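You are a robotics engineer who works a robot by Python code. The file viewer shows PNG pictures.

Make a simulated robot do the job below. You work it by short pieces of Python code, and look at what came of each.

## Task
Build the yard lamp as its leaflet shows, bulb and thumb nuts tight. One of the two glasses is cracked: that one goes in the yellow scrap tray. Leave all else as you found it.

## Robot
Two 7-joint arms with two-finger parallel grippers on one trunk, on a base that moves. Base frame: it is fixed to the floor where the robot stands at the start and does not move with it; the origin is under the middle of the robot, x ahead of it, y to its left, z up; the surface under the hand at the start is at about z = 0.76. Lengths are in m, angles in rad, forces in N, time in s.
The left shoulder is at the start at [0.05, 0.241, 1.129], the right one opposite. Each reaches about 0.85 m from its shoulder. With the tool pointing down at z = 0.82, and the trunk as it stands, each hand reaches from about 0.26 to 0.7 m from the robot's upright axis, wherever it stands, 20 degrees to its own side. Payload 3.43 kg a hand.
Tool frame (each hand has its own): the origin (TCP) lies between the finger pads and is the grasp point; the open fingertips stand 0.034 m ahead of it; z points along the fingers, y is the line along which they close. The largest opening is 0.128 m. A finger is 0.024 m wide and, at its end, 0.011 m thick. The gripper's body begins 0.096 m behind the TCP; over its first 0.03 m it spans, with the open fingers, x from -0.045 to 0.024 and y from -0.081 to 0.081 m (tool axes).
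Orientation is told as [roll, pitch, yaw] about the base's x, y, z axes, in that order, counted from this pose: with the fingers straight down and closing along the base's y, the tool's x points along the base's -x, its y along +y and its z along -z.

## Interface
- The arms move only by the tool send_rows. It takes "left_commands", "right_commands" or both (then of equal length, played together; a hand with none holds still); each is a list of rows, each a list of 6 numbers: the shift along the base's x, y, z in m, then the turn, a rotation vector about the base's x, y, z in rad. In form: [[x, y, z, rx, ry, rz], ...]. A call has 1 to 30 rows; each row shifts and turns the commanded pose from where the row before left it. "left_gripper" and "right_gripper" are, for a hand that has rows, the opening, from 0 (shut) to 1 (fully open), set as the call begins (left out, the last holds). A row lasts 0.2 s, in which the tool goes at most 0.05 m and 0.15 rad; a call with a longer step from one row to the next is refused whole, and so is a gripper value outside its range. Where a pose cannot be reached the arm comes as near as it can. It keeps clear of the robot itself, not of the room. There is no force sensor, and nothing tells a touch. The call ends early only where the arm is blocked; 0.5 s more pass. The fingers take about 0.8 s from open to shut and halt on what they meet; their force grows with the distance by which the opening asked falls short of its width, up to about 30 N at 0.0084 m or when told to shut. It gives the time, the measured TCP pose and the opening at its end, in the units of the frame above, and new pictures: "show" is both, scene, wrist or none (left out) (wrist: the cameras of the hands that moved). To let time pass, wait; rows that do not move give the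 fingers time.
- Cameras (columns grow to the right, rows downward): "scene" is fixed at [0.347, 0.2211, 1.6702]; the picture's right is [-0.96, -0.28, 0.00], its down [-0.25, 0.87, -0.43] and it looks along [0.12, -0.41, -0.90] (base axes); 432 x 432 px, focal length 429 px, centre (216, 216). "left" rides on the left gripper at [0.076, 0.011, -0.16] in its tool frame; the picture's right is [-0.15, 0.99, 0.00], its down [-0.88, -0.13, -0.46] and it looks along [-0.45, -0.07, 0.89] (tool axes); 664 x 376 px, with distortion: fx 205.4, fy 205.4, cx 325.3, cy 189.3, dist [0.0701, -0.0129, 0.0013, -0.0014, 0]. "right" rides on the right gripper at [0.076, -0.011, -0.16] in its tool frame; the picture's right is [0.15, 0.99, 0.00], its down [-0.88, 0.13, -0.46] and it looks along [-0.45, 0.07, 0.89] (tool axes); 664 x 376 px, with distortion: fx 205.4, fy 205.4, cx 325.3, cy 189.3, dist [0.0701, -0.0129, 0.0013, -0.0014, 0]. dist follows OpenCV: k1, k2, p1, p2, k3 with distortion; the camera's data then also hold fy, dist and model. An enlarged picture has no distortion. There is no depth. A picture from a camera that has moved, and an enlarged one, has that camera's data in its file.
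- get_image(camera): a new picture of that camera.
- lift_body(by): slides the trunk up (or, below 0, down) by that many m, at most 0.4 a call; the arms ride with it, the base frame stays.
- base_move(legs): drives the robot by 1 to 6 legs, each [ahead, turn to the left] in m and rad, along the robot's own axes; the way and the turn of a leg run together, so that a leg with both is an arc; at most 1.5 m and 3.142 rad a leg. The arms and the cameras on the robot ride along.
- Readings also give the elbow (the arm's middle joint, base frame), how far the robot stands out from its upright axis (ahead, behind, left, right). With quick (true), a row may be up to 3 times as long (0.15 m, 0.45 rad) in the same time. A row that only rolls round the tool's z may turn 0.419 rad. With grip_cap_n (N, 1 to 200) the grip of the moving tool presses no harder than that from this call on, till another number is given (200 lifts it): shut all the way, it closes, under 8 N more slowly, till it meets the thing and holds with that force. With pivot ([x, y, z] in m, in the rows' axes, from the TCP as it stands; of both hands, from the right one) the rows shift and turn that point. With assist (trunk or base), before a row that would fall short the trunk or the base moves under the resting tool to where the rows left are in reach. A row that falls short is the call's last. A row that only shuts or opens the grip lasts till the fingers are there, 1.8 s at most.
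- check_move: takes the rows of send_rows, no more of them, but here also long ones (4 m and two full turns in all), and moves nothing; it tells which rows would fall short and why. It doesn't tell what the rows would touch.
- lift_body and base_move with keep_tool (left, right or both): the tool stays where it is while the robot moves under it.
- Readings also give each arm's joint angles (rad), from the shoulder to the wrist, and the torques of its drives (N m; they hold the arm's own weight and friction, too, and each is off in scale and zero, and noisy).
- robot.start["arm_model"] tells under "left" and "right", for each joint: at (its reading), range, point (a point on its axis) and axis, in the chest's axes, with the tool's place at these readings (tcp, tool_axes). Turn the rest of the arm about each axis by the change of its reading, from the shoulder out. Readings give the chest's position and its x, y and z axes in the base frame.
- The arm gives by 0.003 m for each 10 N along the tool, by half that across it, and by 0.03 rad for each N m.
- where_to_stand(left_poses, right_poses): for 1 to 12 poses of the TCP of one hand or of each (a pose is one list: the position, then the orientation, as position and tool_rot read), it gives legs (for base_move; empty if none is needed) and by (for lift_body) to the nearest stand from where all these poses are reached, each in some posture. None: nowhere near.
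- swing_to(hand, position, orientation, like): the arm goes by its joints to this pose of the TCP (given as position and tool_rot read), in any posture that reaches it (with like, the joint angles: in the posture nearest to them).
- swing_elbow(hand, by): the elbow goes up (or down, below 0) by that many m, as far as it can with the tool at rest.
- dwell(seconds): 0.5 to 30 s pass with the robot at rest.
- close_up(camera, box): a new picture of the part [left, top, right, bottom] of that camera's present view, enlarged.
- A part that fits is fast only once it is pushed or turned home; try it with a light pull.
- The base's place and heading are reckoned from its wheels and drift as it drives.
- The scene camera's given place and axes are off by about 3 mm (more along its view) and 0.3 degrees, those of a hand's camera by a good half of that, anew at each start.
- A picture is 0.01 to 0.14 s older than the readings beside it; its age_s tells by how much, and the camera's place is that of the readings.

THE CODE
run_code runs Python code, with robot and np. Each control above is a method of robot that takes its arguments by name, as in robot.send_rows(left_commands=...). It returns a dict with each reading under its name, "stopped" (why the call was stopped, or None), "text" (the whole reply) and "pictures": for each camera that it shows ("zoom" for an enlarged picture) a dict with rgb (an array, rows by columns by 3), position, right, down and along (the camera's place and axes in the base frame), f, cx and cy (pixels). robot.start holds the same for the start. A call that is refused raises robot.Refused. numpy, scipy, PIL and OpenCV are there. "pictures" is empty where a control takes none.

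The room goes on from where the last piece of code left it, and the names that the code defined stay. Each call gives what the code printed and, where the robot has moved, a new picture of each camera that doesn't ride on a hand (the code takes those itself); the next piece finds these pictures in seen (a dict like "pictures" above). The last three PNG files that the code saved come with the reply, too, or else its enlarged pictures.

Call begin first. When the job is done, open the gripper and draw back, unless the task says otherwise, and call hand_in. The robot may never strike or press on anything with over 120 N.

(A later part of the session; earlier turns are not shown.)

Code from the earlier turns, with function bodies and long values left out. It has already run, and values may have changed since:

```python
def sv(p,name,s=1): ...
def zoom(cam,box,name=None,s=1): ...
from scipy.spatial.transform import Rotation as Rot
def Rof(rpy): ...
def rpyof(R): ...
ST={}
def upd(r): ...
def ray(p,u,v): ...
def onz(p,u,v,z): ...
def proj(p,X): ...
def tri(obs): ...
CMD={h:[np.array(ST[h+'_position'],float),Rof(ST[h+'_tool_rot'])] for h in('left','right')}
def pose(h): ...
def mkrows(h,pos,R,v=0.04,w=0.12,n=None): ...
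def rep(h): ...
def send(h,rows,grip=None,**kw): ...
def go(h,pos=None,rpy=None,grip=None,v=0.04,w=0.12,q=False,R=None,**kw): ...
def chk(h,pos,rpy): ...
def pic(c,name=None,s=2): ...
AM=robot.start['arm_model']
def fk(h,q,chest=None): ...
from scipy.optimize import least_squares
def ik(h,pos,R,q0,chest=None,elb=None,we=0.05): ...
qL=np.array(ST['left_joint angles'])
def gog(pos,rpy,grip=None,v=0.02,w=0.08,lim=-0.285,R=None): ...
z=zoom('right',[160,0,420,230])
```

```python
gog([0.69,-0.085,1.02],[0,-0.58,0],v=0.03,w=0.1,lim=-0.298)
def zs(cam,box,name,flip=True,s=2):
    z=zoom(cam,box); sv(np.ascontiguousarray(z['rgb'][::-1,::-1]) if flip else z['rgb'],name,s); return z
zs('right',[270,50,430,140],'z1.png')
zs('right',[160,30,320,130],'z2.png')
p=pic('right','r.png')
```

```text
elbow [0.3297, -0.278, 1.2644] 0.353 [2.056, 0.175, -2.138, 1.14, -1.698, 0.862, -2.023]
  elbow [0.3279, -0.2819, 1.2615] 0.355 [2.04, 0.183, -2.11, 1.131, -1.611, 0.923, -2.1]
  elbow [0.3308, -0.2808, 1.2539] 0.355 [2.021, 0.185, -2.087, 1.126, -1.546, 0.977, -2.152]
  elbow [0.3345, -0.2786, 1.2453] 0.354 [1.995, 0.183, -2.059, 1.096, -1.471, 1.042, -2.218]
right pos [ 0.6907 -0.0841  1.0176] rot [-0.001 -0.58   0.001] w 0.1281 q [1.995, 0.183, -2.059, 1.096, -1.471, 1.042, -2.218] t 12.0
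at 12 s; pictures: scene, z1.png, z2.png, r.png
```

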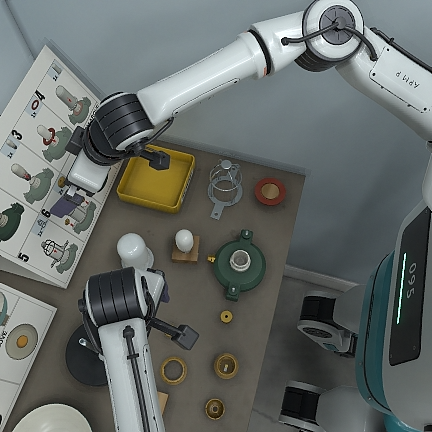

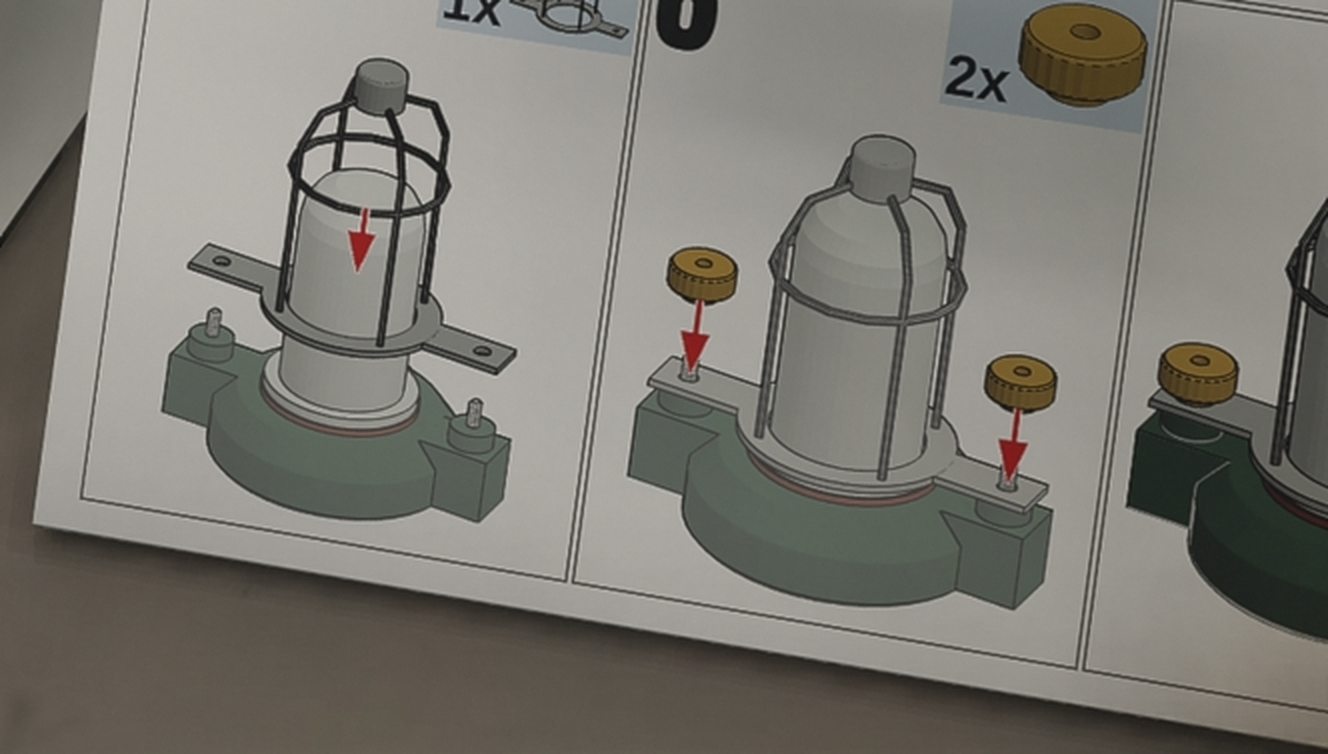

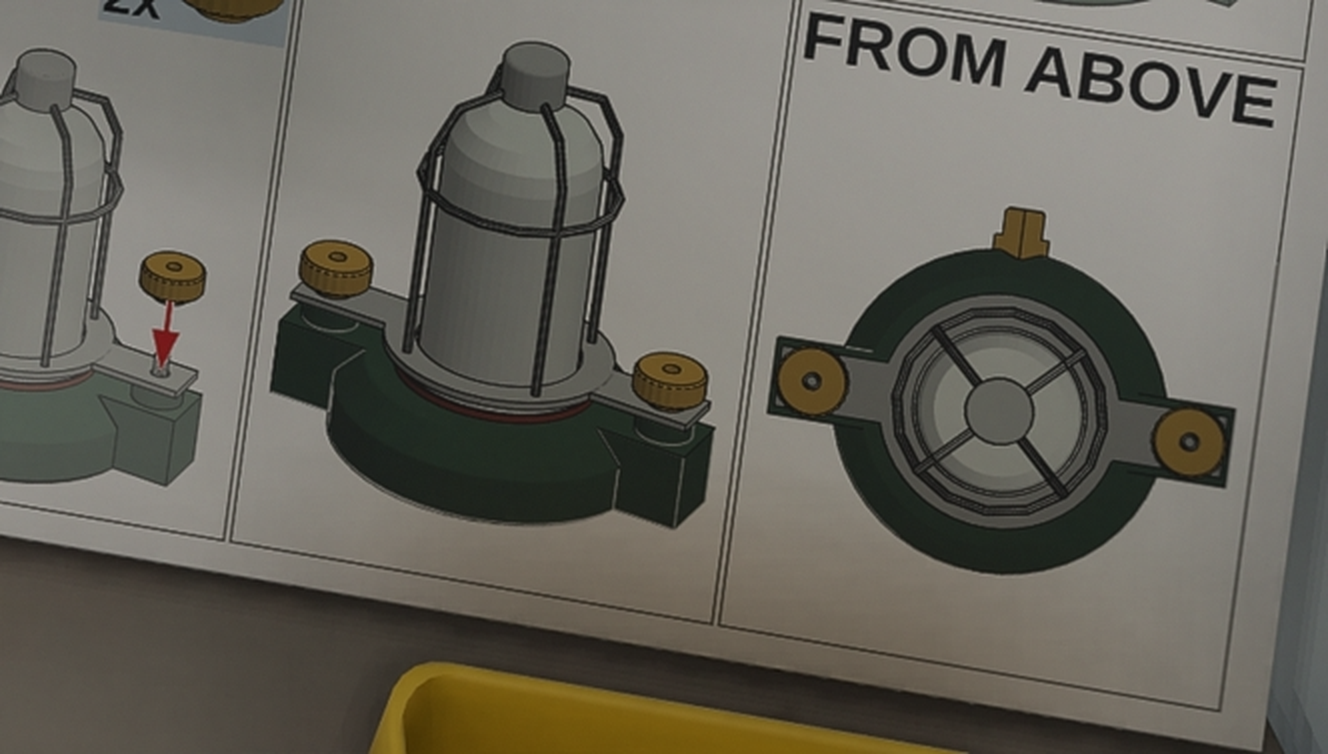

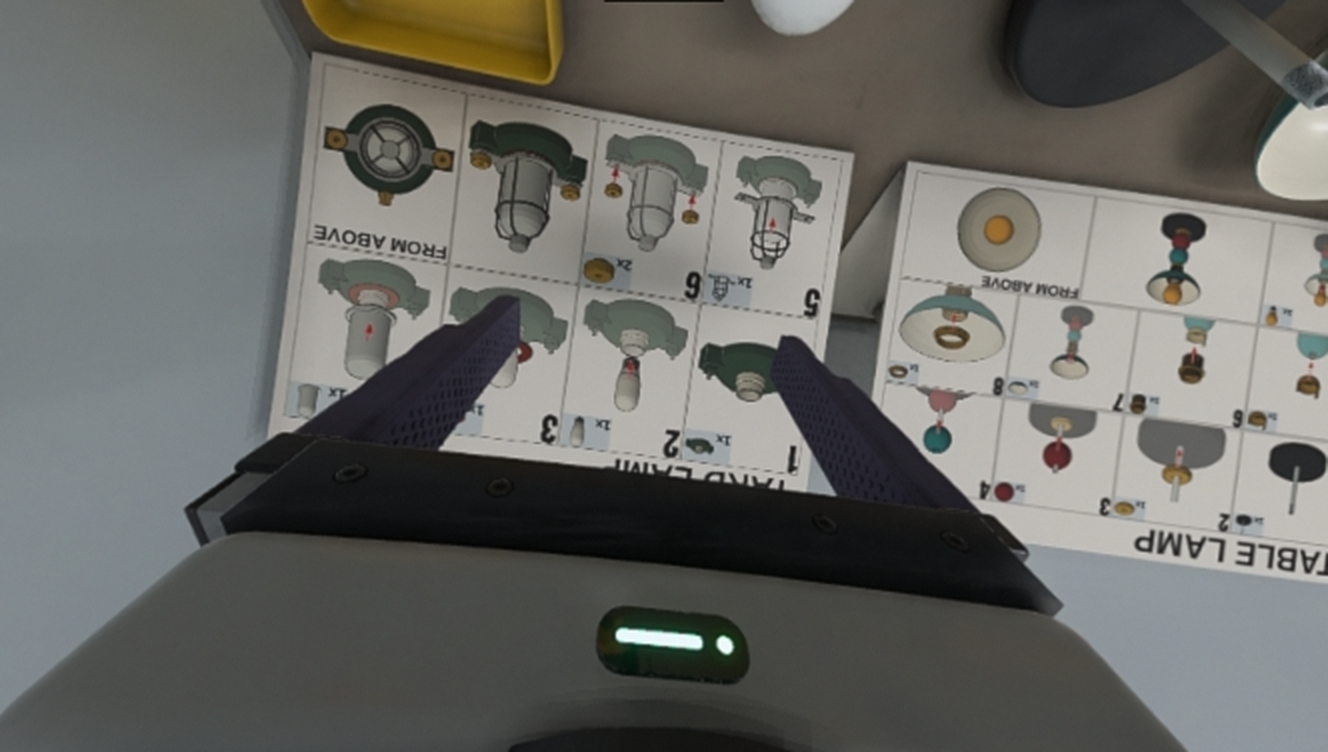

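```python
CMD['left']=list(pose('left'))
go('left',[0.50,0.25,1.05],[0,-0.1,0])
LA=pic('left','l1.png')
go('left',[0.50,0.55,1.05],[0,-0.1,0])
LB=pic('left','l2.png')
print(ST['left_elbow'],ST['stands out'])
```

```text
left pos [0.498  0.2499 1.0506] rot [-0.004 -0.096 -0.001] w 0.1282 q [1.794, 0.798, -1.386, 1.602, 1.676, -1.84, 0.826] t 13.3
left pos [0.499  0.5509 1.0495] rot [-0.006 -0.093 -0.002] w 0.1282 q [1.813, 1.107, -1.396, 1.038, 1.475, -1.871, -0.079] t 15.3
[0.1988, 0.5101, 1.1715] [0.719, 0.28, 0.632, 0.355]
at 15 s; pictures: scene, l1.png, l2.png
```

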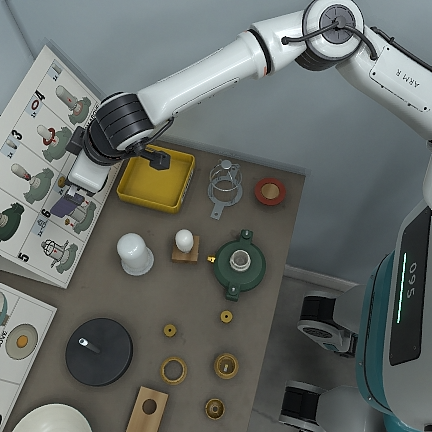

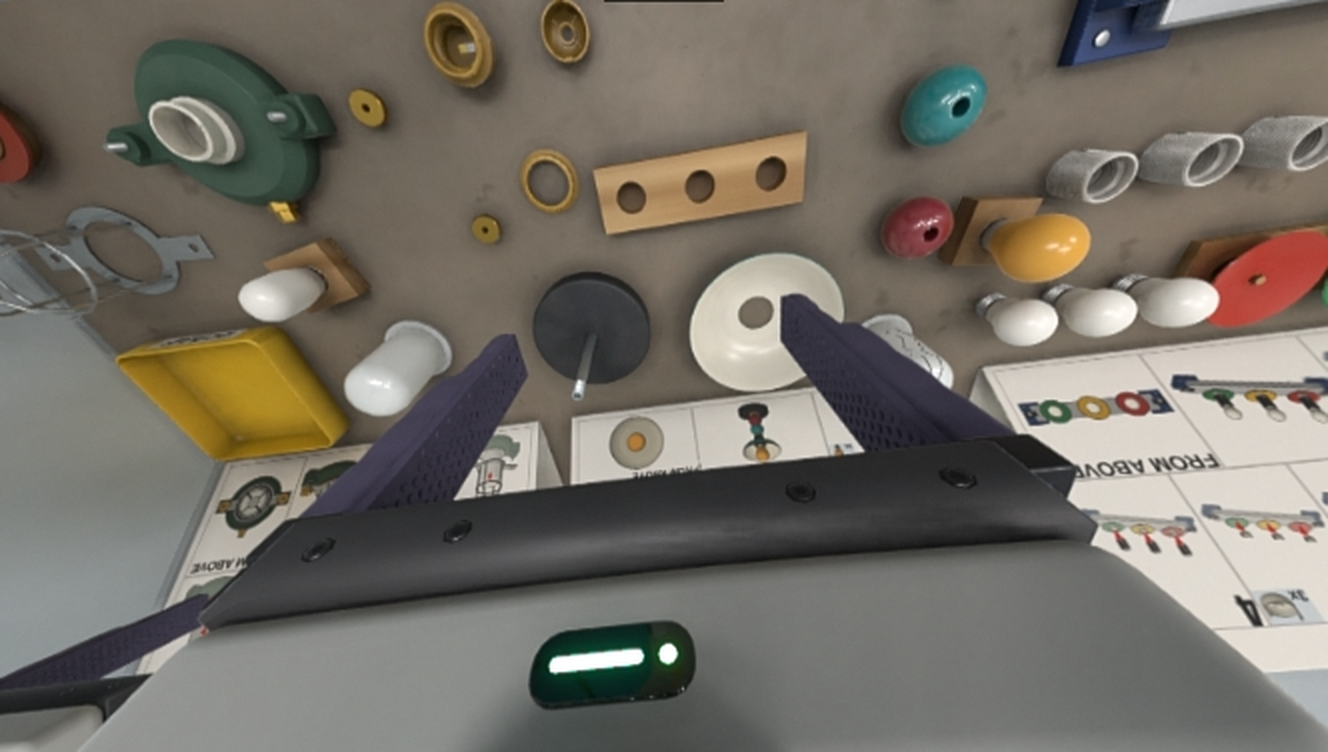

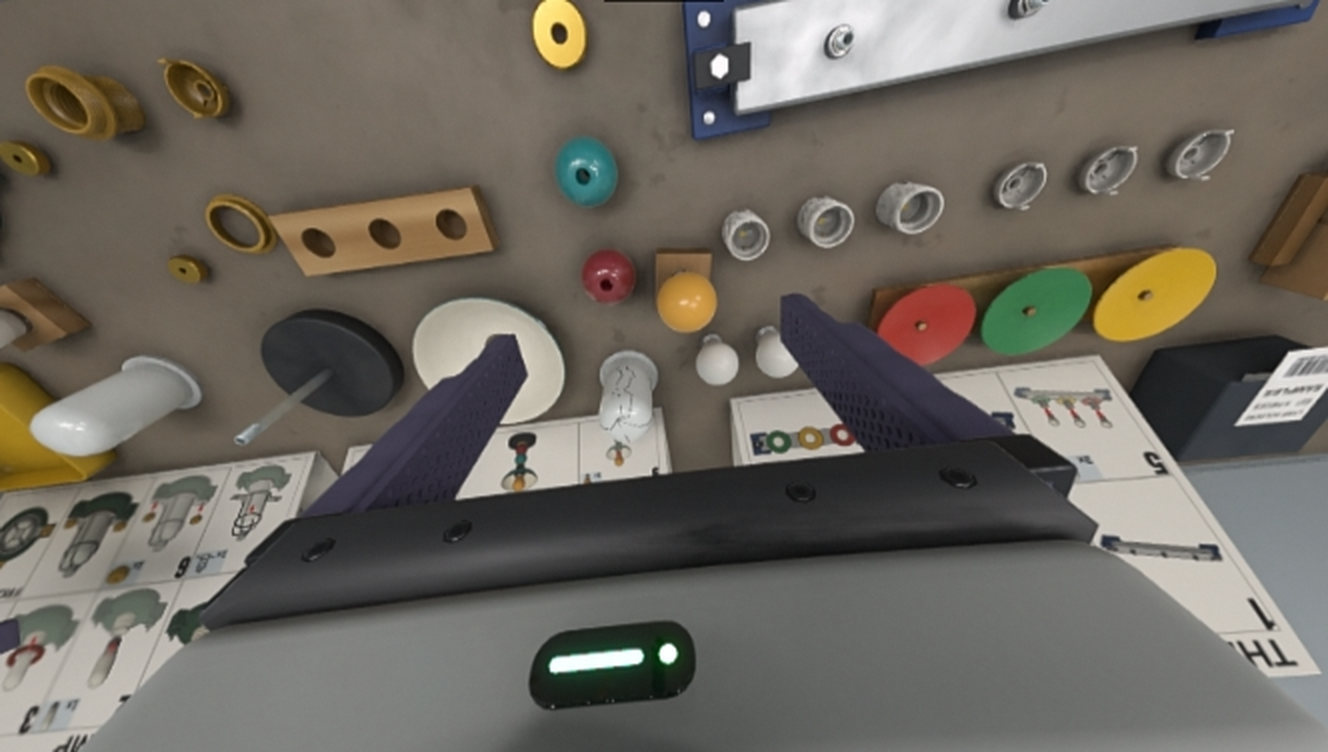

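```python
ZC=zs('left',[265,160,365,230],'z1.png',False)
zs('left',[0,60,120,150],'z2.png',False)
zs('left',[0,165,120,240],'z3.png',False)
```

```text
at 15 s; pictures: z1.png, z2.png, z3.png
```

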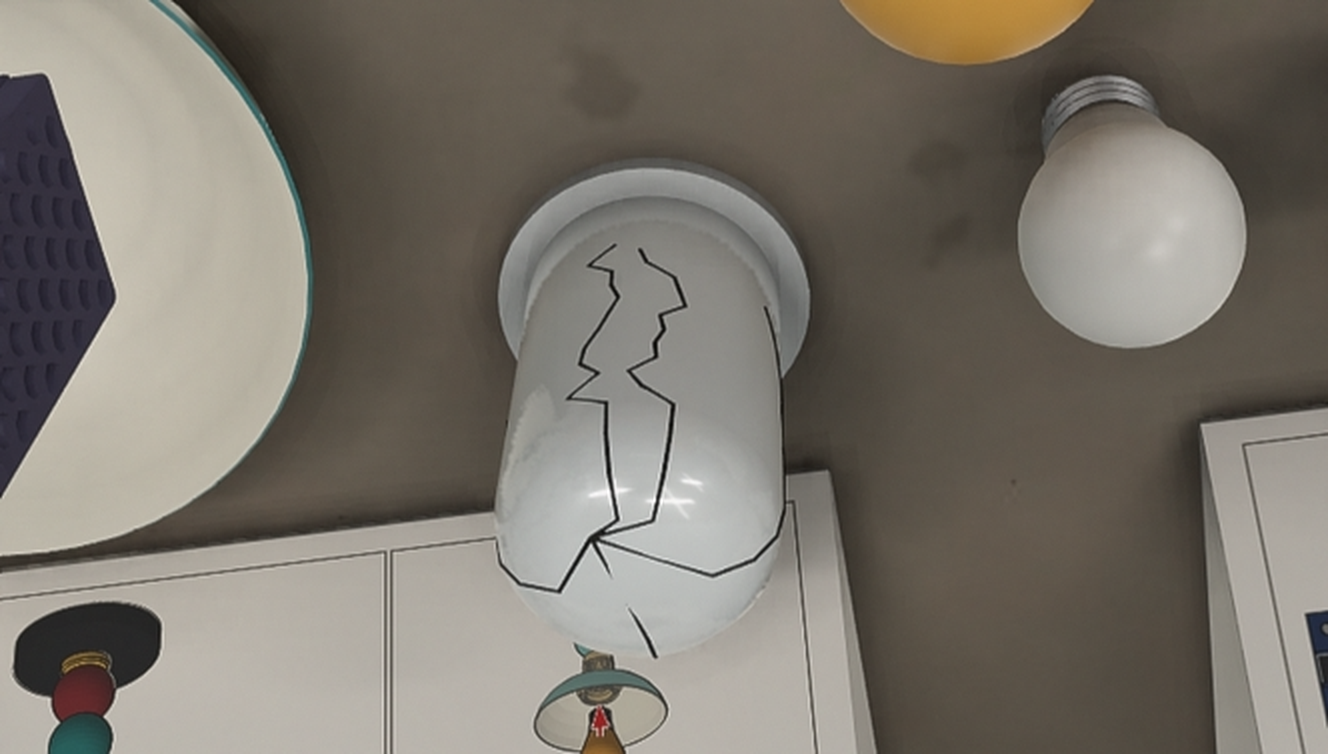

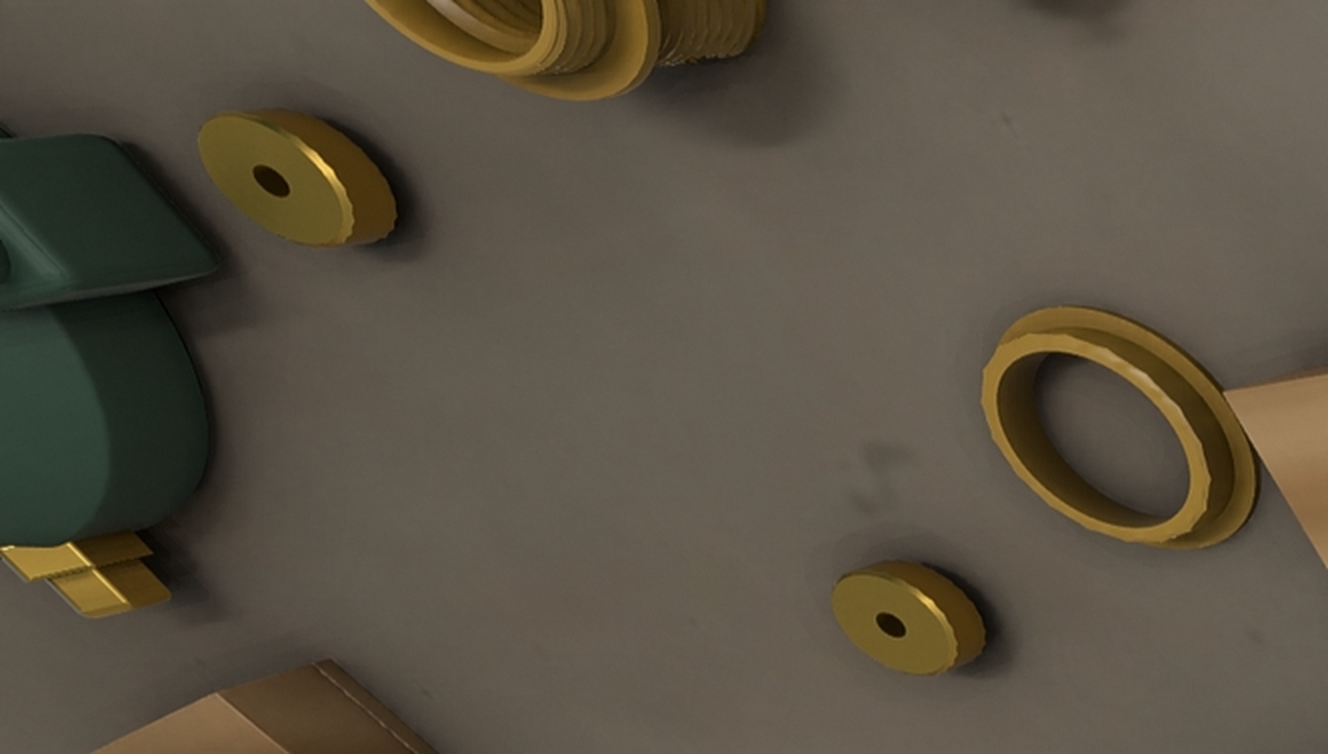

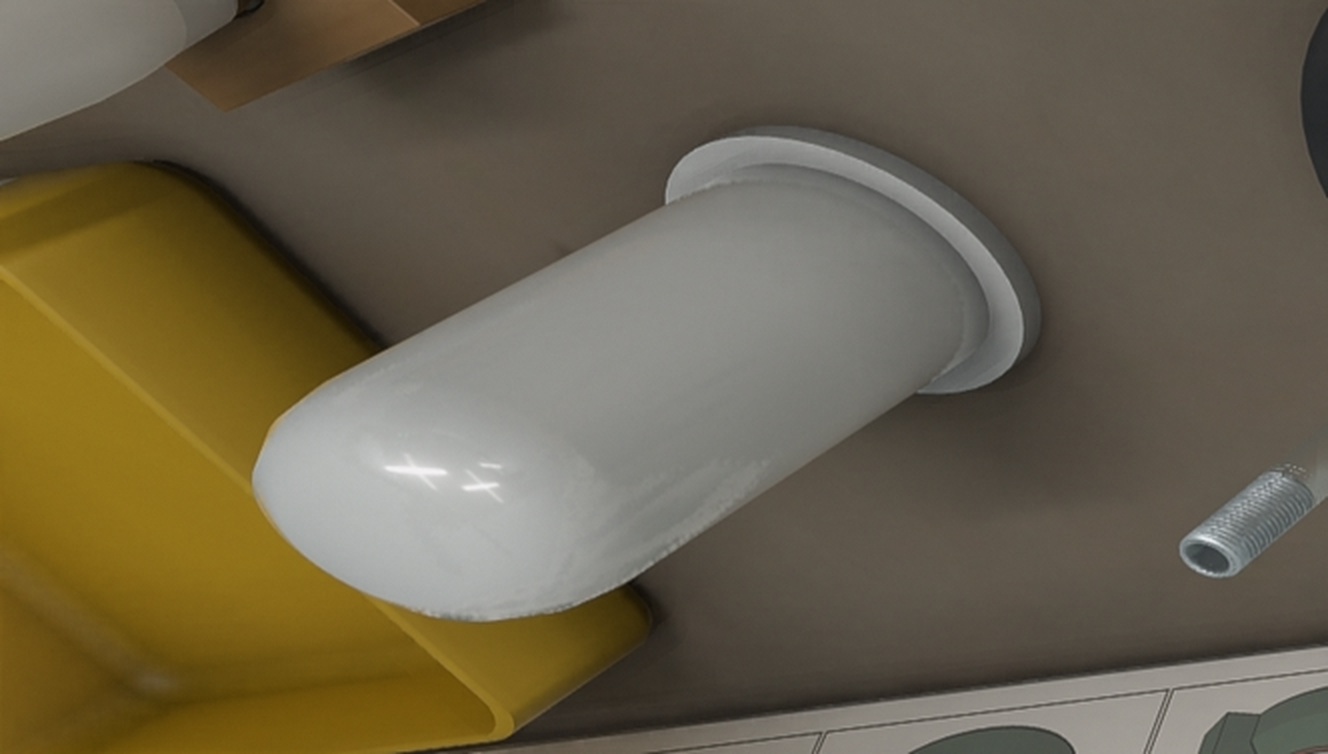

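```python
S1=pic('scene')
zs('scene',[250,270,410,430],'z1.png',False)
for z in(0.1,0.2,0.3):
    print(z,[onz(S1,u,v,z)[:2] for u,v in[(304,296),(298,325),(340,300),(287,382),(281,415),(375,290)]])
r=robot.where_to_stand(left_poses=[[0.36,-0.285,0.81,0,0,0],[0.46,-0.255,0.88,0,0,0],[0.46,-0.255,1.03,0,0,0],[0.38,-0.085,0.84,0,0,0],[0.38,-0.085,1.03,0,0,0],[0.6,-0.04,0.84,0,0,0],[0.59,-0.22,0.86,0,0,0]]);print(r['text'])
r=robot.where_to_stand(right_poses=[[0.36,-0.285,0.81,0,0,0],[0.46,-0.255,0.88,0,0,0],[0.46,-0.255,1.03,0,0,0],[0.38,-0.085,0.84,0,0,0],[0.38,-0.085,1.03,0,0,0],[0.6,-0.04,0.84,0,0,0],[0.59,-0.22,0.86,0,0,0]]);print(r['text'])
```

```text
0.1 [array([ 0.1477, -0.2699]), array([ 0.148 , -0.1588]), array([ 0.0166, -0.292 ]), array([0.1459, 0.0412]), array([0.1437, 0.1471]), array([-0.1034, -0.3661])]
0.2 [array([ 0.1604, -0.2386]), array([ 0.1607, -0.1346]), array([ 0.0376, -0.2593]), array([0.1588, 0.0526]), array([0.1566, 0.1518]), array([-0.0747, -0.3287])]
0.3 [array([ 0.1731, -0.2073]), array([ 0.1733, -0.1104]), array([ 0.0587, -0.2266]), array([0.1716, 0.0641]), array([0.1696, 0.1566]), array([-0.046 , -0.2913])]
legs: [[0.075, 0.0], [0.0, -0.524]]
by: 0.0
legs: [[0.0, 0.785], [0.1061, 0.0], [0.0, -0.785]]
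by: 0.0
at 15 s; pictures: scene, z1.png
```

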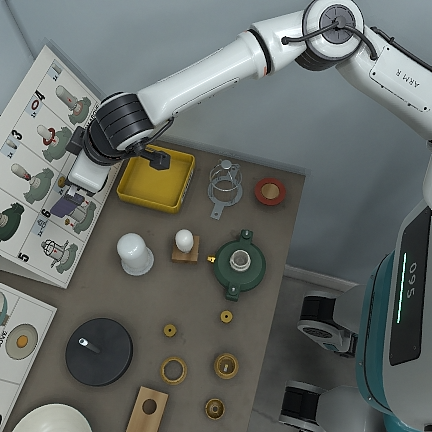

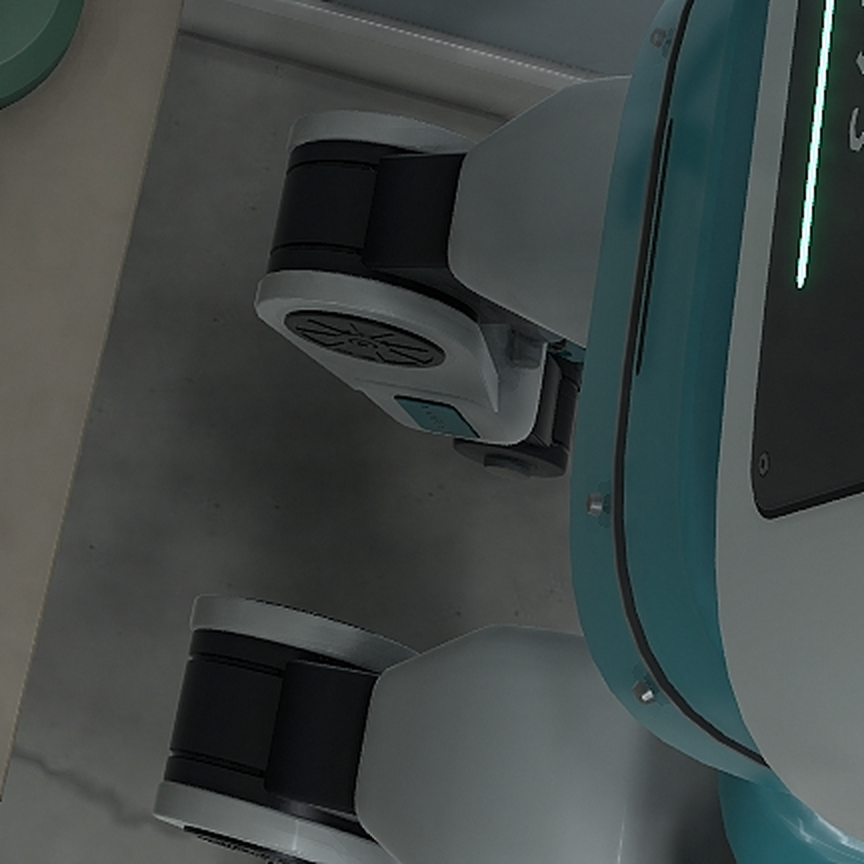

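```python
go('left',[0.42,0.55,1.08],[0,0,1.3])
go('left',[0.30,0.62,1.12],[0,-0.6,2.6])
pic('left','l1.png')
print(ST['left_elbow'],ST['stands out'])
```

```text
left pos [0.4179 0.5509 1.0791] rot [-0.004  0.005  1.303] w 0.1282 q [2.11, 1.258, -1.663, 1.251, 1.602, -2.021, 1.299] t 17.9
left pos [0.3577 0.5877 1.0999] rot [ 0.102 -0.301  1.941] w 0.1282 q [2.759, 1.164, -2.546, 1.37, 1.653, -2.016, 1.904] t 19.6
[0.113, 0.5211, 1.2418] [0.719, 0.28, 0.634, 0.355]
at 20 s; pictures: scene, l1.png
```

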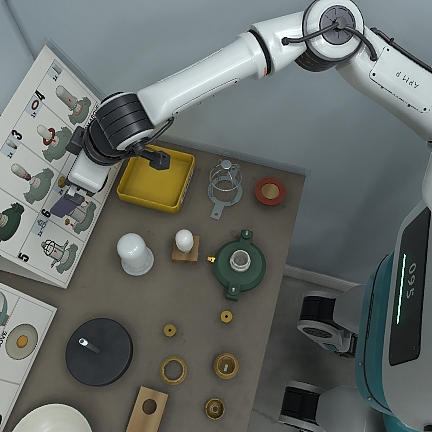

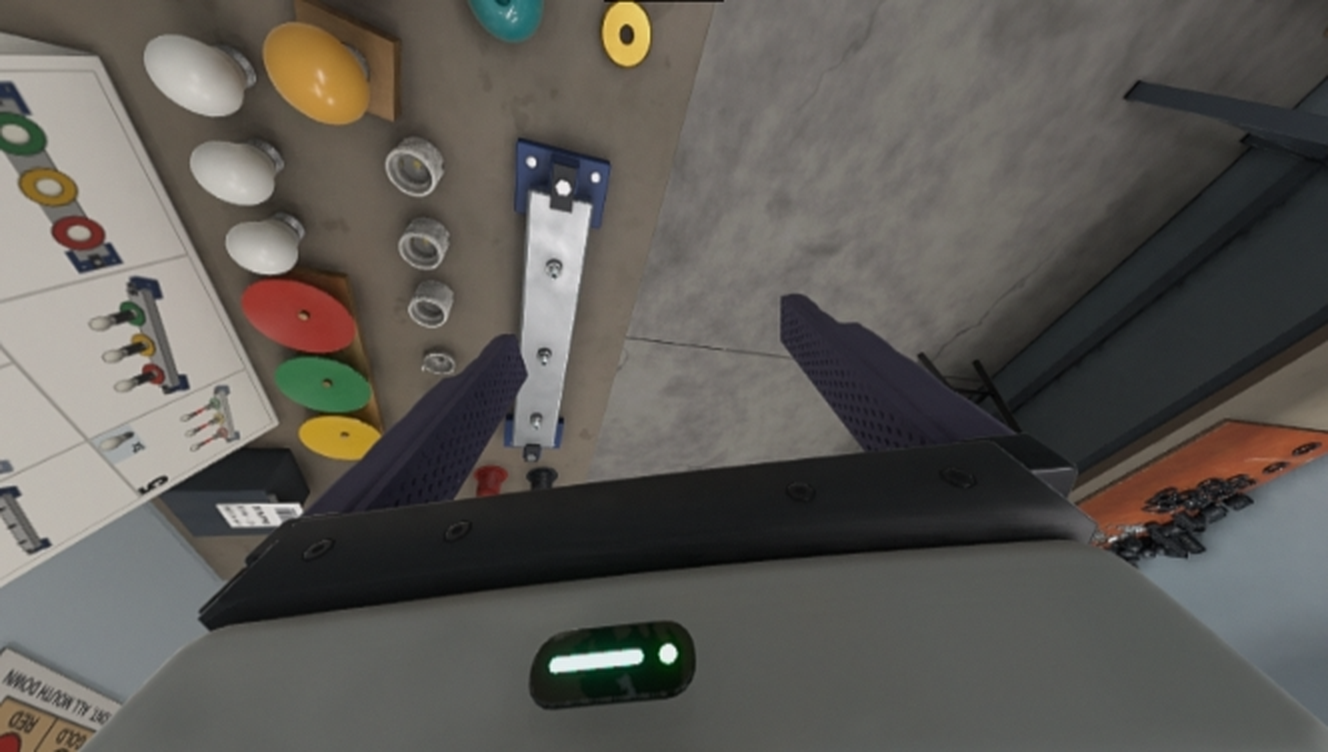

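```python
p=pic('left')
print(onz(p,565,48,0),onz(p,461,178,0),onz(p,540,240,0.8),onz(p,660,165,0.8))
r=upd(robot.send_rows(left_commands=[[0,0,0,0,0,0]]));print(r['text'])
```

```text
[-1.1319  0.349   0.    ] [-1.2324  1.2809  0.    ] [-0.8588  1.0414  0.8   ] [-0.8405  0.606   0.8   ]
clock: 19.9
left_position: [0.3579, 0.5873, 1.1001]
left_tool_rot: [0.102, -0.301, 1.94]
left_width: 0.1282
left_joint angles: [2.758, 1.164, -2.546, 1.37, 1.653, -2.016, 1.902]
left_joint torques: [7.72, -11.04, 5.87, -1.58, -0.29, -0.24, -0.03]
left_elbow: [0.113, 0.5211, 1.2418]
right_position: [0.6902, -0.0848, 1.019]
right_tool_rot: [-0.001, -0.582, 0.001]
right_width: 0.1281
right_joint angles: [1.995, 0.185, -2.059, 1.098, -1.471, 1.042, -2.218]
right_joint torques: [18.81, 2.31, 5.47, -3.38, -0.61, -0.44, 0.01]
right_elbow: [0.3339, -0.2799, 1.2464]
left joints allow a turn about the tool's z of: [4.887, -1.047]
trunk travel left (down, up): [-0.3, 0.101]
robot x, y, heading: [0.001, 0.0011, -0.001]
stands out: [0.719, 0.28, 0.633, 0.355]
chest position: [0.0009, 0.0003, 1.1282]
chest axes: [[1.0, 0.0, 0.0], [0.0, 1.0, 0.0], [0.0, 0.0, 1.0]]
at 20 s; pictures: scene
```

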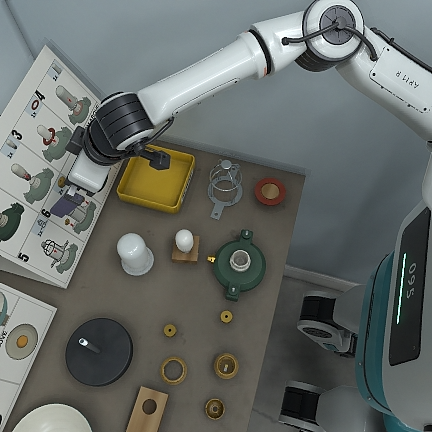

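```python
def sync():
    for h in('left','right'): CMD[h]=list(pose(h))
def send(h,rows,grip=None,**kw):
    r=None
    for i in range(0,len(rows),30):
        a={h+'_commands':rows[i:i+30]}
        if grip is not None: a[h+'_gripper']=float(grip)
        r=upd(robot.send_rows(**a,**kw))
        for x in rows[i:i+30]:
            CMD[h][0]=CMD[h][0]+np.array(x[:3]); CMD[h][1]=Rot.from_rotvec(x[3:]).as_matrix()@CMD[h][1]
        extra=[l for l in r['text'].split('\n') if ':' not in l or any(w in l for w in('short','reach','stop','block','limit'))]
        if r['stopped'] or extra:
            print('NOTE',r['stopped'],extra)
        P,Rm=pose(h)
        if r['stopped'] or np.linalg.norm(P-CMD[h][0])>0.015 or np.linalg.norm(Rot.from_matrix(Rm@CMD[h][1].T).as_rotvec())>0.12:
            print('DEVIATION',P-CMD[h][0]); CMD[h]=list(pose(h)); r['stopped']=r['stopped'] or 'deviation'; break
    return r
def swing(h,pos,rpy,like=None):
    a=dict(hand=h,position=list(map(float,pos)),orientation=list(map(float,rpy)))
    if like is not None: a['like']=list(map(float,like))
    r=upd(robot.swing_to(**a)); CMD[h]=[np.array(pos,float),Rof(rpy)]
    if r['stopped']: print('STOP',r['stopped']); CMD[h]=list(pose(h))
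    rep(h); return r
swing('left',[0.50,0.28,1.05],[0,-0.1,0],[1.794, 0.798, -1.386, 1.602, 1.676, -1.84, 0.826])
r=upd(robot.base_move(legs=[[0.0,1.571]]));print(r['text']);sync()
pic('left','l1.png')
```

```text
left pos [0.5002 0.2796 1.0501] rot [-0.005 -0.096 -0.001] w 0.1282 q [1.773, 0.853, -1.358, 1.587, 1.649, -1.859, 0.75] t 22.5
clock: 26.8
left_position: [-0.2696, 0.506, 1.0496]
left_tool_rot: [-0.003, -0.098, 1.554]
left_width: 0.1282
left_joint angles: [1.773, 0.853, -1.358, 1.587, 1.649, -1.859, 0.752]
left_joint torques: [13.63, -1.2, 6.25, -0.87, -0.15, -0.06, 0.03]
left_elbow: [-0.459, 0.2689, 1.1768]
right_position: [0.0981, 0.6882, 1.0187]
right_tool_rot: [-0.001, -0.582, 1.554]
right_width: 0.1281
right_joint angles: [1.997, 0.187, -2.059, 1.1, -1.473, 1.044, -2.218]
right_joint torques: [18.32, 2.56, 5.88, -3.32, -0.59, -0.46, -0.07]
right_elbow: [0.2877, 0.3305, 1.2465]
trunk travel left (down, up): [-0.299, 0.102]
robot x, y, heading: [0.0009, -0.0027, 1.55]
stands out: [0.719, 0.28, 0.529, 0.356]
chest position: [0.0011, 0.0004, 1.1277]
chest axes: [[0.018, 0.9998, -0.0001], [-0.9998, 0.018, 0.0002], [0.0002, 0.0001, 1.0]]
at 27 s; pictures: scene, l1.png
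```

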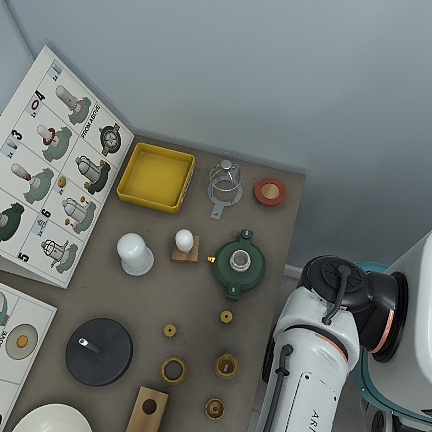

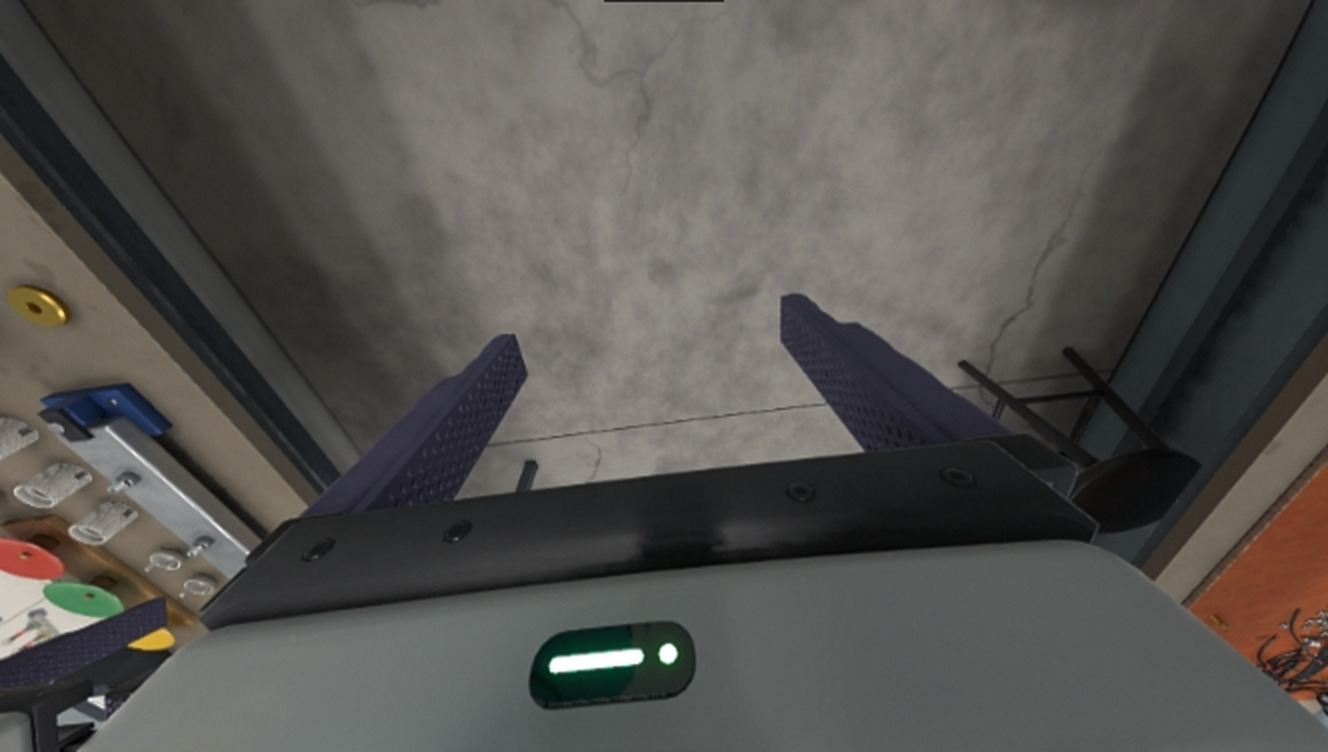

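```python
SREF=pic('scene')
ZREF=zs('scene',[140,130,320,310],'z1.png',False)
r=upd(robot.base_move(legs=[[0.31,0.0],[0.0,-1.95]]));print(r['text']);sync()
```

```text
clock: 33.4
left_position: [0.5754, 0.3873, 1.0496]
left_tool_rot: [-0.001, -0.098, -0.383]
left_width: 0.1282
left_joint angles: [1.773, 0.853, -1.358, 1.587, 1.649, -1.861, 0.752]
left_joint torques: [13.06, -0.24, 6.48, -0.42, -0.06, 0.06, 0.01]
left_elbow: [0.423, 0.6421, 1.1734]
right_position: [0.6128, -0.0252, 1.0185]
right_tool_rot: [-0.003, -0.58, -0.384]
right_width: 0.1281
right_joint angles: [1.995, 0.188, -2.058, 1.101, -1.473, 1.042, -2.22]
right_joint torques: [17.97, 2.07, 5.29, -3.6, -0.67, -0.43, 0.02]
right_elbow: [0.2107, -0.0702, 1.2452]
trunk travel left (down, up): [-0.299, 0.102]
robot x, y, heading: [0.0054, 0.3146, -0.39]
stands out: [0.719, 0.28, 0.529, 0.356]
chest position: [0.0068, 0.315, 1.1279]
chest axes: [[0.9267, -0.3759, 0.0], [0.3759, 0.9267, 0.0], [0.0, 0.0, 1.0]]
at 33 s; pictures: scene, z1.png
```

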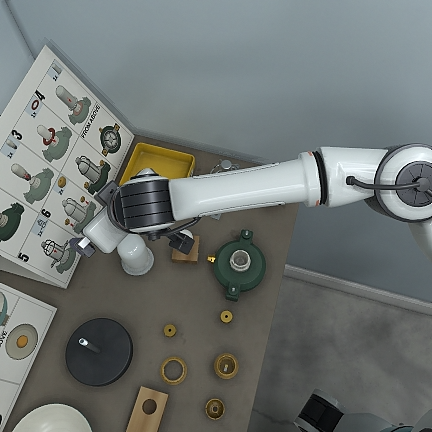

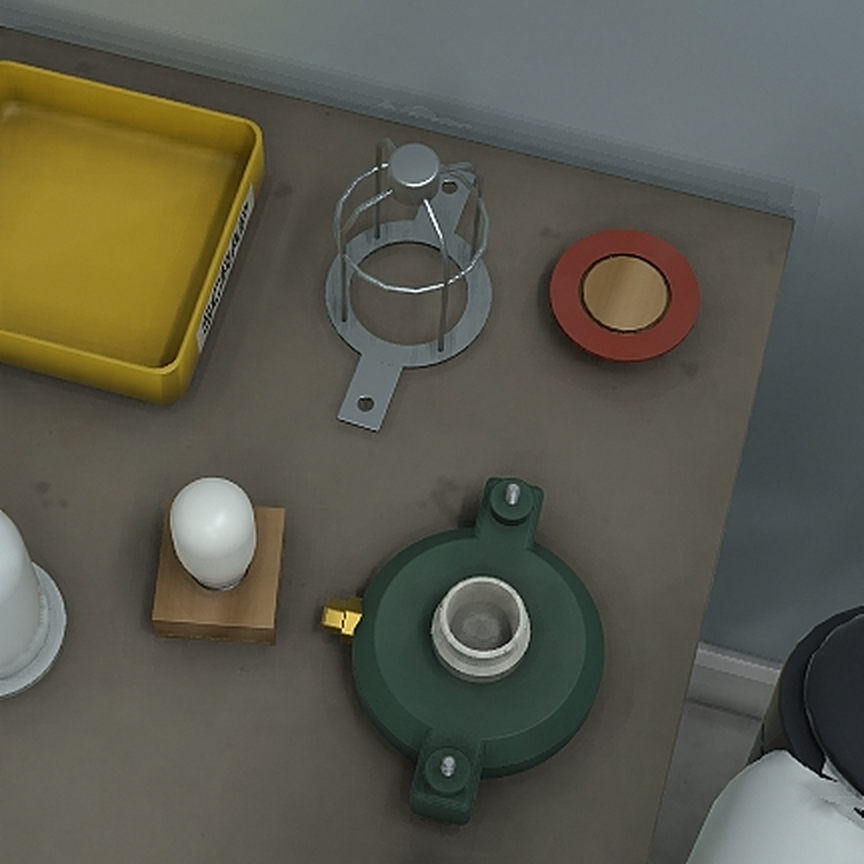

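```python
c=np.array(ST['chest position'])+0.085*np.array(ST['chest axes'][0])
for n,pos in dict(gasket=[0.36,-0.28,0.80],gaskethi=[0.36,-0.28,0.98],cage=[0.46,-0.25,0.90],cagehi=[0.46,-0.25,1.05],base=[0.38,-0.085,0.85],basehi=[0.38,-0.085,1.05],tray=[0.58,-0.22,0.87],glass=[0.6,-0.04,0.85],nut=[0.38,0.03,0.8]).items():
    for nm,elb,q0 in(('out',[0.1,-0.6,1.13],[1.6,0.4,-1.5,1.6,-1.6,1.6,-1.5]),):
        q,e,er,el=ik('right',np.array(pos),Rof([0,0,0]),np.array(q0),c,np.array(elb),0.02)
        print('R',n,nm,q.round(2),round(e,3),round(er,3),el.round(3))
for n,pos,rpy in (('crack',[0.66,0.5,0.85],[0,0,0]),('hold',[0.38,-0.02,0.80],[-0.8,0,0]),('xfer',[0.5,0.02,0.85],[0,0,0]),('view',[0.42,0.12,0.88],[0,-0.9,-1.57])):
    q,e,er,el=ik('left',np.array(pos),Rof(rpy),qL,c)
    print('L',n,q.round(2),round(e,3),round(er,3),el.round(3))
```

```text
R gasket out [ 1.75  1.12 -2.1   1.65 -1.57  1.19 -2.97] 0.013 0.062 [ 0.077 -0.267  1.144]
R gaskethi out [ 1.59  1.16 -1.32  1.66 -1.57  1.84 -2.97] 0.018 0.068 [ 0.068 -0.269  1.136]
R cage out [ 1.62  0.88 -1.62  1.4  -1.57  1.55 -2.97] 0.013 0.053 [ 0.152 -0.249  1.137]
R cagehi out [ 1.75  0.82 -1.35  1.3  -1.57  1.93 -2.97] 0.02 0.067 [ 0.167 -0.24   1.173]
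R base out [ 1.54  0.94 -1.68  2.   -1.64  1.46 -2.47] 0.0 0.0 [ 0.135 -0.255  1.12 ]
R basehi out [ 1.74  0.86 -1.26  1.87 -1.32  1.95 -2.45] 0.0 0.0 [ 0.154 -0.246  1.17 ]
R tray out [ 1.58  0.52 -1.69  1.   -1.57  1.44 -2.97] 0.029 0.11 [ 0.248 -0.191  1.129]
R glass out [ 1.51  0.21 -1.61  0.91 -1.59  1.49 -2.82] 0.0 0.001 [ 0.309 -0.115  1.109]
R nut out [ 1.43  0.65 -1.73  2.05 -1.78  1.41 -2.1 ] 0.0 0.0 [ 0.213 -0.215  1.088]
L crack [ 1.38  1.23 -1.47  1.67  1.5  -1.5   0.82] 0.0 0.0 [0.442 0.706 1.107]
L hold [ 0.77  0.18 -1.3   1.81  0.6  -1.03  1.85] 0.0 0.0 [0.438 0.439 0.909]
L xfer [ 1.43 -0.12 -1.51  1.07  1.41 -1.58  1.57] 0.0 0.0 [0.481 0.32  1.088]
L view [ 1.13  0.78 -1.51  2.29  0.8  -0.75  0.48] 0.0 0.0 [0.497 0.596 1.029]
at 33 s; pictures: none, as the robot has not moved
```

```python
r=upd(robot.base_move(legs=[[0.085,0.0]]));print(r['text']);sync()
go('left',[0.55,0.45,1.03],[0,0,-0.4])
go('right',[0.50,-0.06,1.0],[0,0,0.3]);print(ST['right_elbow'])
pic('right','r.png')
```

```text
clock: 34.9
left_position: [0.6527, 0.3547, 1.0511]
left_tool_rot: [-0.003, -0.098, -0.383]
left_width: 0.1282
left_joint angles: [1.773, 0.853, -1.356, 1.587, 1.649, -1.859, 0.752]
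left_joint torques: [13.44, -0.57, 6.35, -0.66, -0.09, 0.06, 0.02]
left_elbow: [0.5019, 0.6126, 1.1768]
right_position: [0.6927, -0.0559, 1.0195]
right_tool_rot: [-0.003, -0.58, -0.384]
right_width: 0.1281
right_joint angles: [1.995, 0.188, -2.058, 1.1, -1.473, 1.042, -2.22]
right_joint torques: [18.47, 2.31, 5.32, -3.7, -0.55, -0.43, 0.02]
right_elbow: [0.2885, -0.1043, 1.2446]
trunk travel left (down, up): [-0.299, 0.102]
robot x, y, heading: [0.086, 0.2866, -0.381]
stands out: [0.719, 0.28, 0.529, 0.356]
chest position: [0.085, 0.2835, 1.1287]
chest axes: [[0.9266, -0.376, 0.0003], [0.376, 0.9266, 0.0], [-0.0003, 0.0001, 1.0]]
left pos [0.5518 0.4493 1.0297] rot [ 0.002 -0.007 -0.402] w 0.1282 q [1.813, 1.236, -1.379, 2.026, 1.833, -1.906, 0.826] t 36.2
right pos [ 0.4993 -0.0605  0.9988] rot [0.002 0.    0.295] w 0.1281 q [2.046, 0.51, -1.944, 1.456, -1.147, 1.499, -2.972] t 38.3
[0.2227, -0.1769, 1.2474]
at 38 s; pictures: scene, r.png
```

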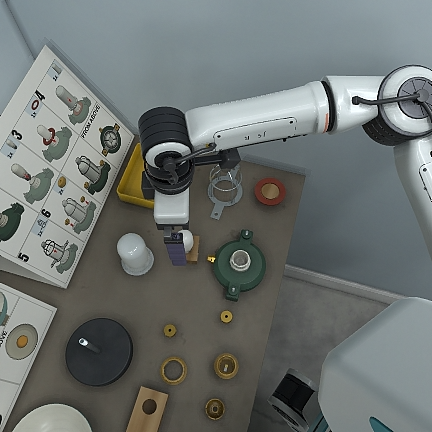

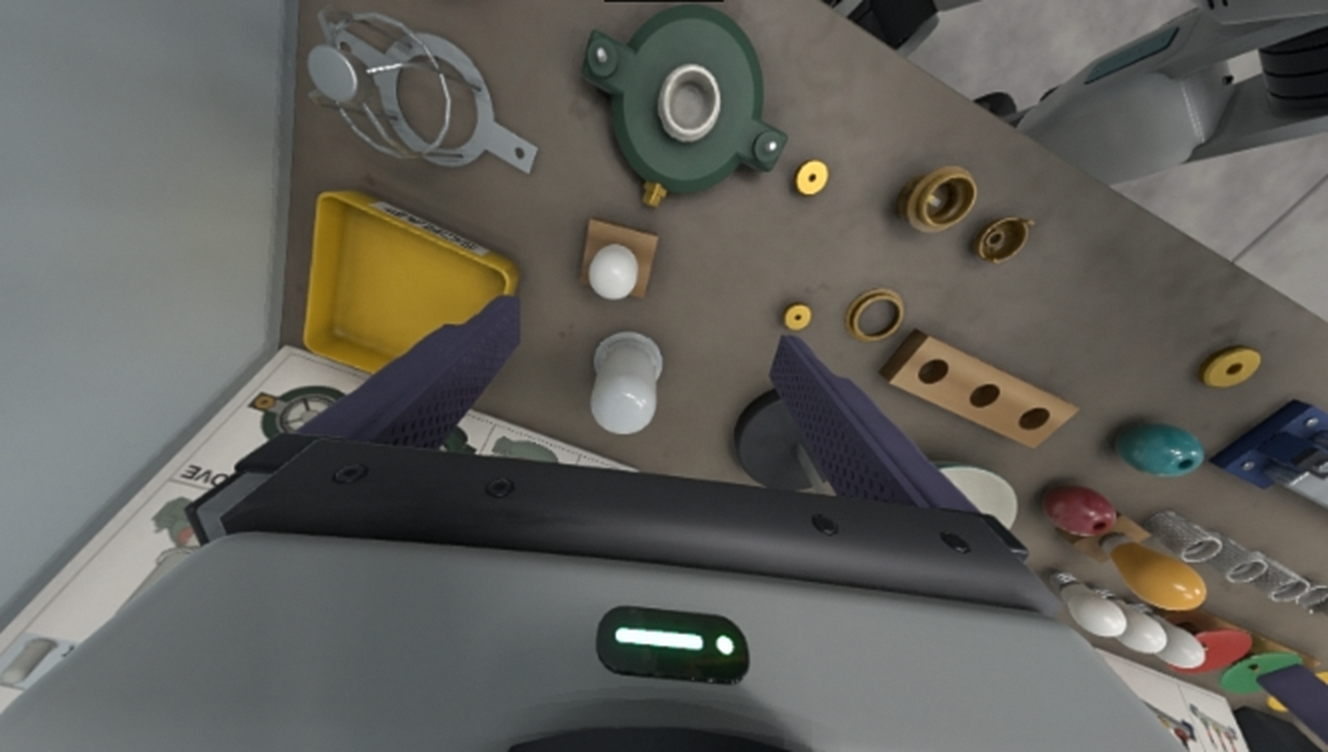

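```python
import time
VIEWS=[]
def camT(p): 
    return np.array(p['position']),np.stack([p['right'],p['down'],p['along']],1)
def snap(h,boxes=((110,0,330,125),(330,0,550,125),(110,115,330,240),(330,115,550,240))):
    r=upd(robot.get_image(camera=h)); p=r['pictures'][h]
    v=dict(h=h,raw=p,zs=[zoom(h,list(b)) for b in boxes],P=pose(h)[0],R=pose(h)[1],cmd=[CMD[h][0].copy(),CMD[h][1].copy()])
    VIEWS.append(v); return v
t=time.time()
v=snap('right'); print(time.time()-t)
print({k:x for k,x in v['zs'][0].items() if k!='rgb'});print({k:x for k,x in v['raw'].items() if k!='rgb'})
print(v['P'],v['R'].T@(v['raw']['position']-v['P']),v['R'].T@camT(v['raw'])[1])
for pos,yaw in(([0.45,-0.04,0.98],-0.5),([0.42,-0.06,0.98],-1.3),([0.40,-0.06,0.98],-2.1),([0.39,-0.05,0.98],-2.9),([0.40,-0.03,0.98],-3.7),([0.42,-0.02,0.98],-4.5)):
    go('right',pos,[0,0,yaw]);print(ST['right_elbow'],ST['stands out'])
    v=snap('right')
    print(v['R'].T@(v['raw']['position']-v['P']))
sv(v['raw'],'r.png',2);sv(v['zs'][1],'z1.png',2)
```

```text
2.814523220062256
{'position': array([ 0.4308, -0.0926,  1.1576]), 'right': array([-0.4295,  0.903 ,  0.0027]), 'down': array([0.8038, 0.381 , 0.457 ]), 'along': array([ 0.4116,  0.1985, -0.8895]), 'f': 642.5, 'cx': 641.2, 'cy': 566.9, 'age_s': 0.036}
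{'position': array([ 0.4308, -0.0926,  1.1576]), 'right': array([-0.4295,  0.903 ,  0.0027]), 'down': array([0.8038, 0.381 , 0.457 ]), 'along': array([ 0.4116,  0.1985, -0.8895]), 'f': 205.4, 'cx': 325.3, 'cy': 189.3, 'fy': 205.4, 'dist': array([ 0.0701, -0.0129,  0.0013, -0.0014,  0.    ]), 'model': 'radial', 'age_s': 0.036}
[ 0.4993 -0.0605  0.9988] [ 0.0749 -0.0105 -0.1588] [[ 0.1484 -0.8798 -0.4515]
 [ 0.9889  0.1318  0.0685]
 [-0.0007 -0.4567  0.8896]]
right pos [ 0.4488 -0.0407  0.98  ] rot [ 0.002 -0.006 -0.504] w 0.1281 q [2.159, 0.586, -2.07, 1.737, -1.114, 1.361, -2.042] t 40.2
[0.1922, -0.1894, 1.2684] [0.505, 0.28, 0.592, 0.469]
[ 0.0757 -0.0086 -0.1589]
right pos [ 0.4191 -0.0607  0.9785] rot [ 0.002  0.    -1.301] w 0.1281 q [2.278, 0.658, -2.204, 1.841, -1.073, 1.304, -1.29] t 41.9
[0.1579, -0.1983, 1.2853] [0.511, 0.28, 0.592, 0.491]
[ 0.0766 -0.011  -0.1601]
right pos [ 0.3994 -0.0618  0.9787] rot [ 0.004 -0.002 -2.102] w 0.1281 q [2.297, 0.716, -2.197, 1.925, -1.101, 1.314, -0.449] t 43.6
[0.1465, -0.208, 1.283] [0.502, 0.28, 0.592, 0.504]
[ 0.0772 -0.0127 -0.1591]
right pos [ 0.3895 -0.0507  0.9789] rot [ 0.004 -0.002 -2.9  ] w 0.1281 q [2.304, 0.723, -2.178, 1.97, -1.105, 1.319, 0.394] t 45.3
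[0.1428, -0.2089, 1.2806] [0.486, 0.28, 0.592, 0.504]
[ 0.076  -0.0119 -0.159 ]
right pos [ 0.3996 -0.0301  0.979 ] rot [0.003 0.001 2.585] w 0.1281 q [2.313, 0.639, -2.196, 1.948, -1.063, 1.272, 1.215] t 47.2
[0.1618, -0.1921, 1.2965] [0.509, 0.28, 0.592, 0.484]
[ 0.075  -0.0124 -0.1589]
right pos [ 0.42   -0.0205  0.9781] rot [ 0.005 -0.002  1.782] w 0.1281 q [2.306, 0.553, -2.213, 1.868, -1.012, 1.246, 1.99] t 49.0
[0.1784, -0.1763, 1.2999] [0.501, 0.28, 0.592, 0.461]
[ 0.0744 -0.0115 -0.1595]
at 49 s; pictures: scene, r.png, z1.png
```

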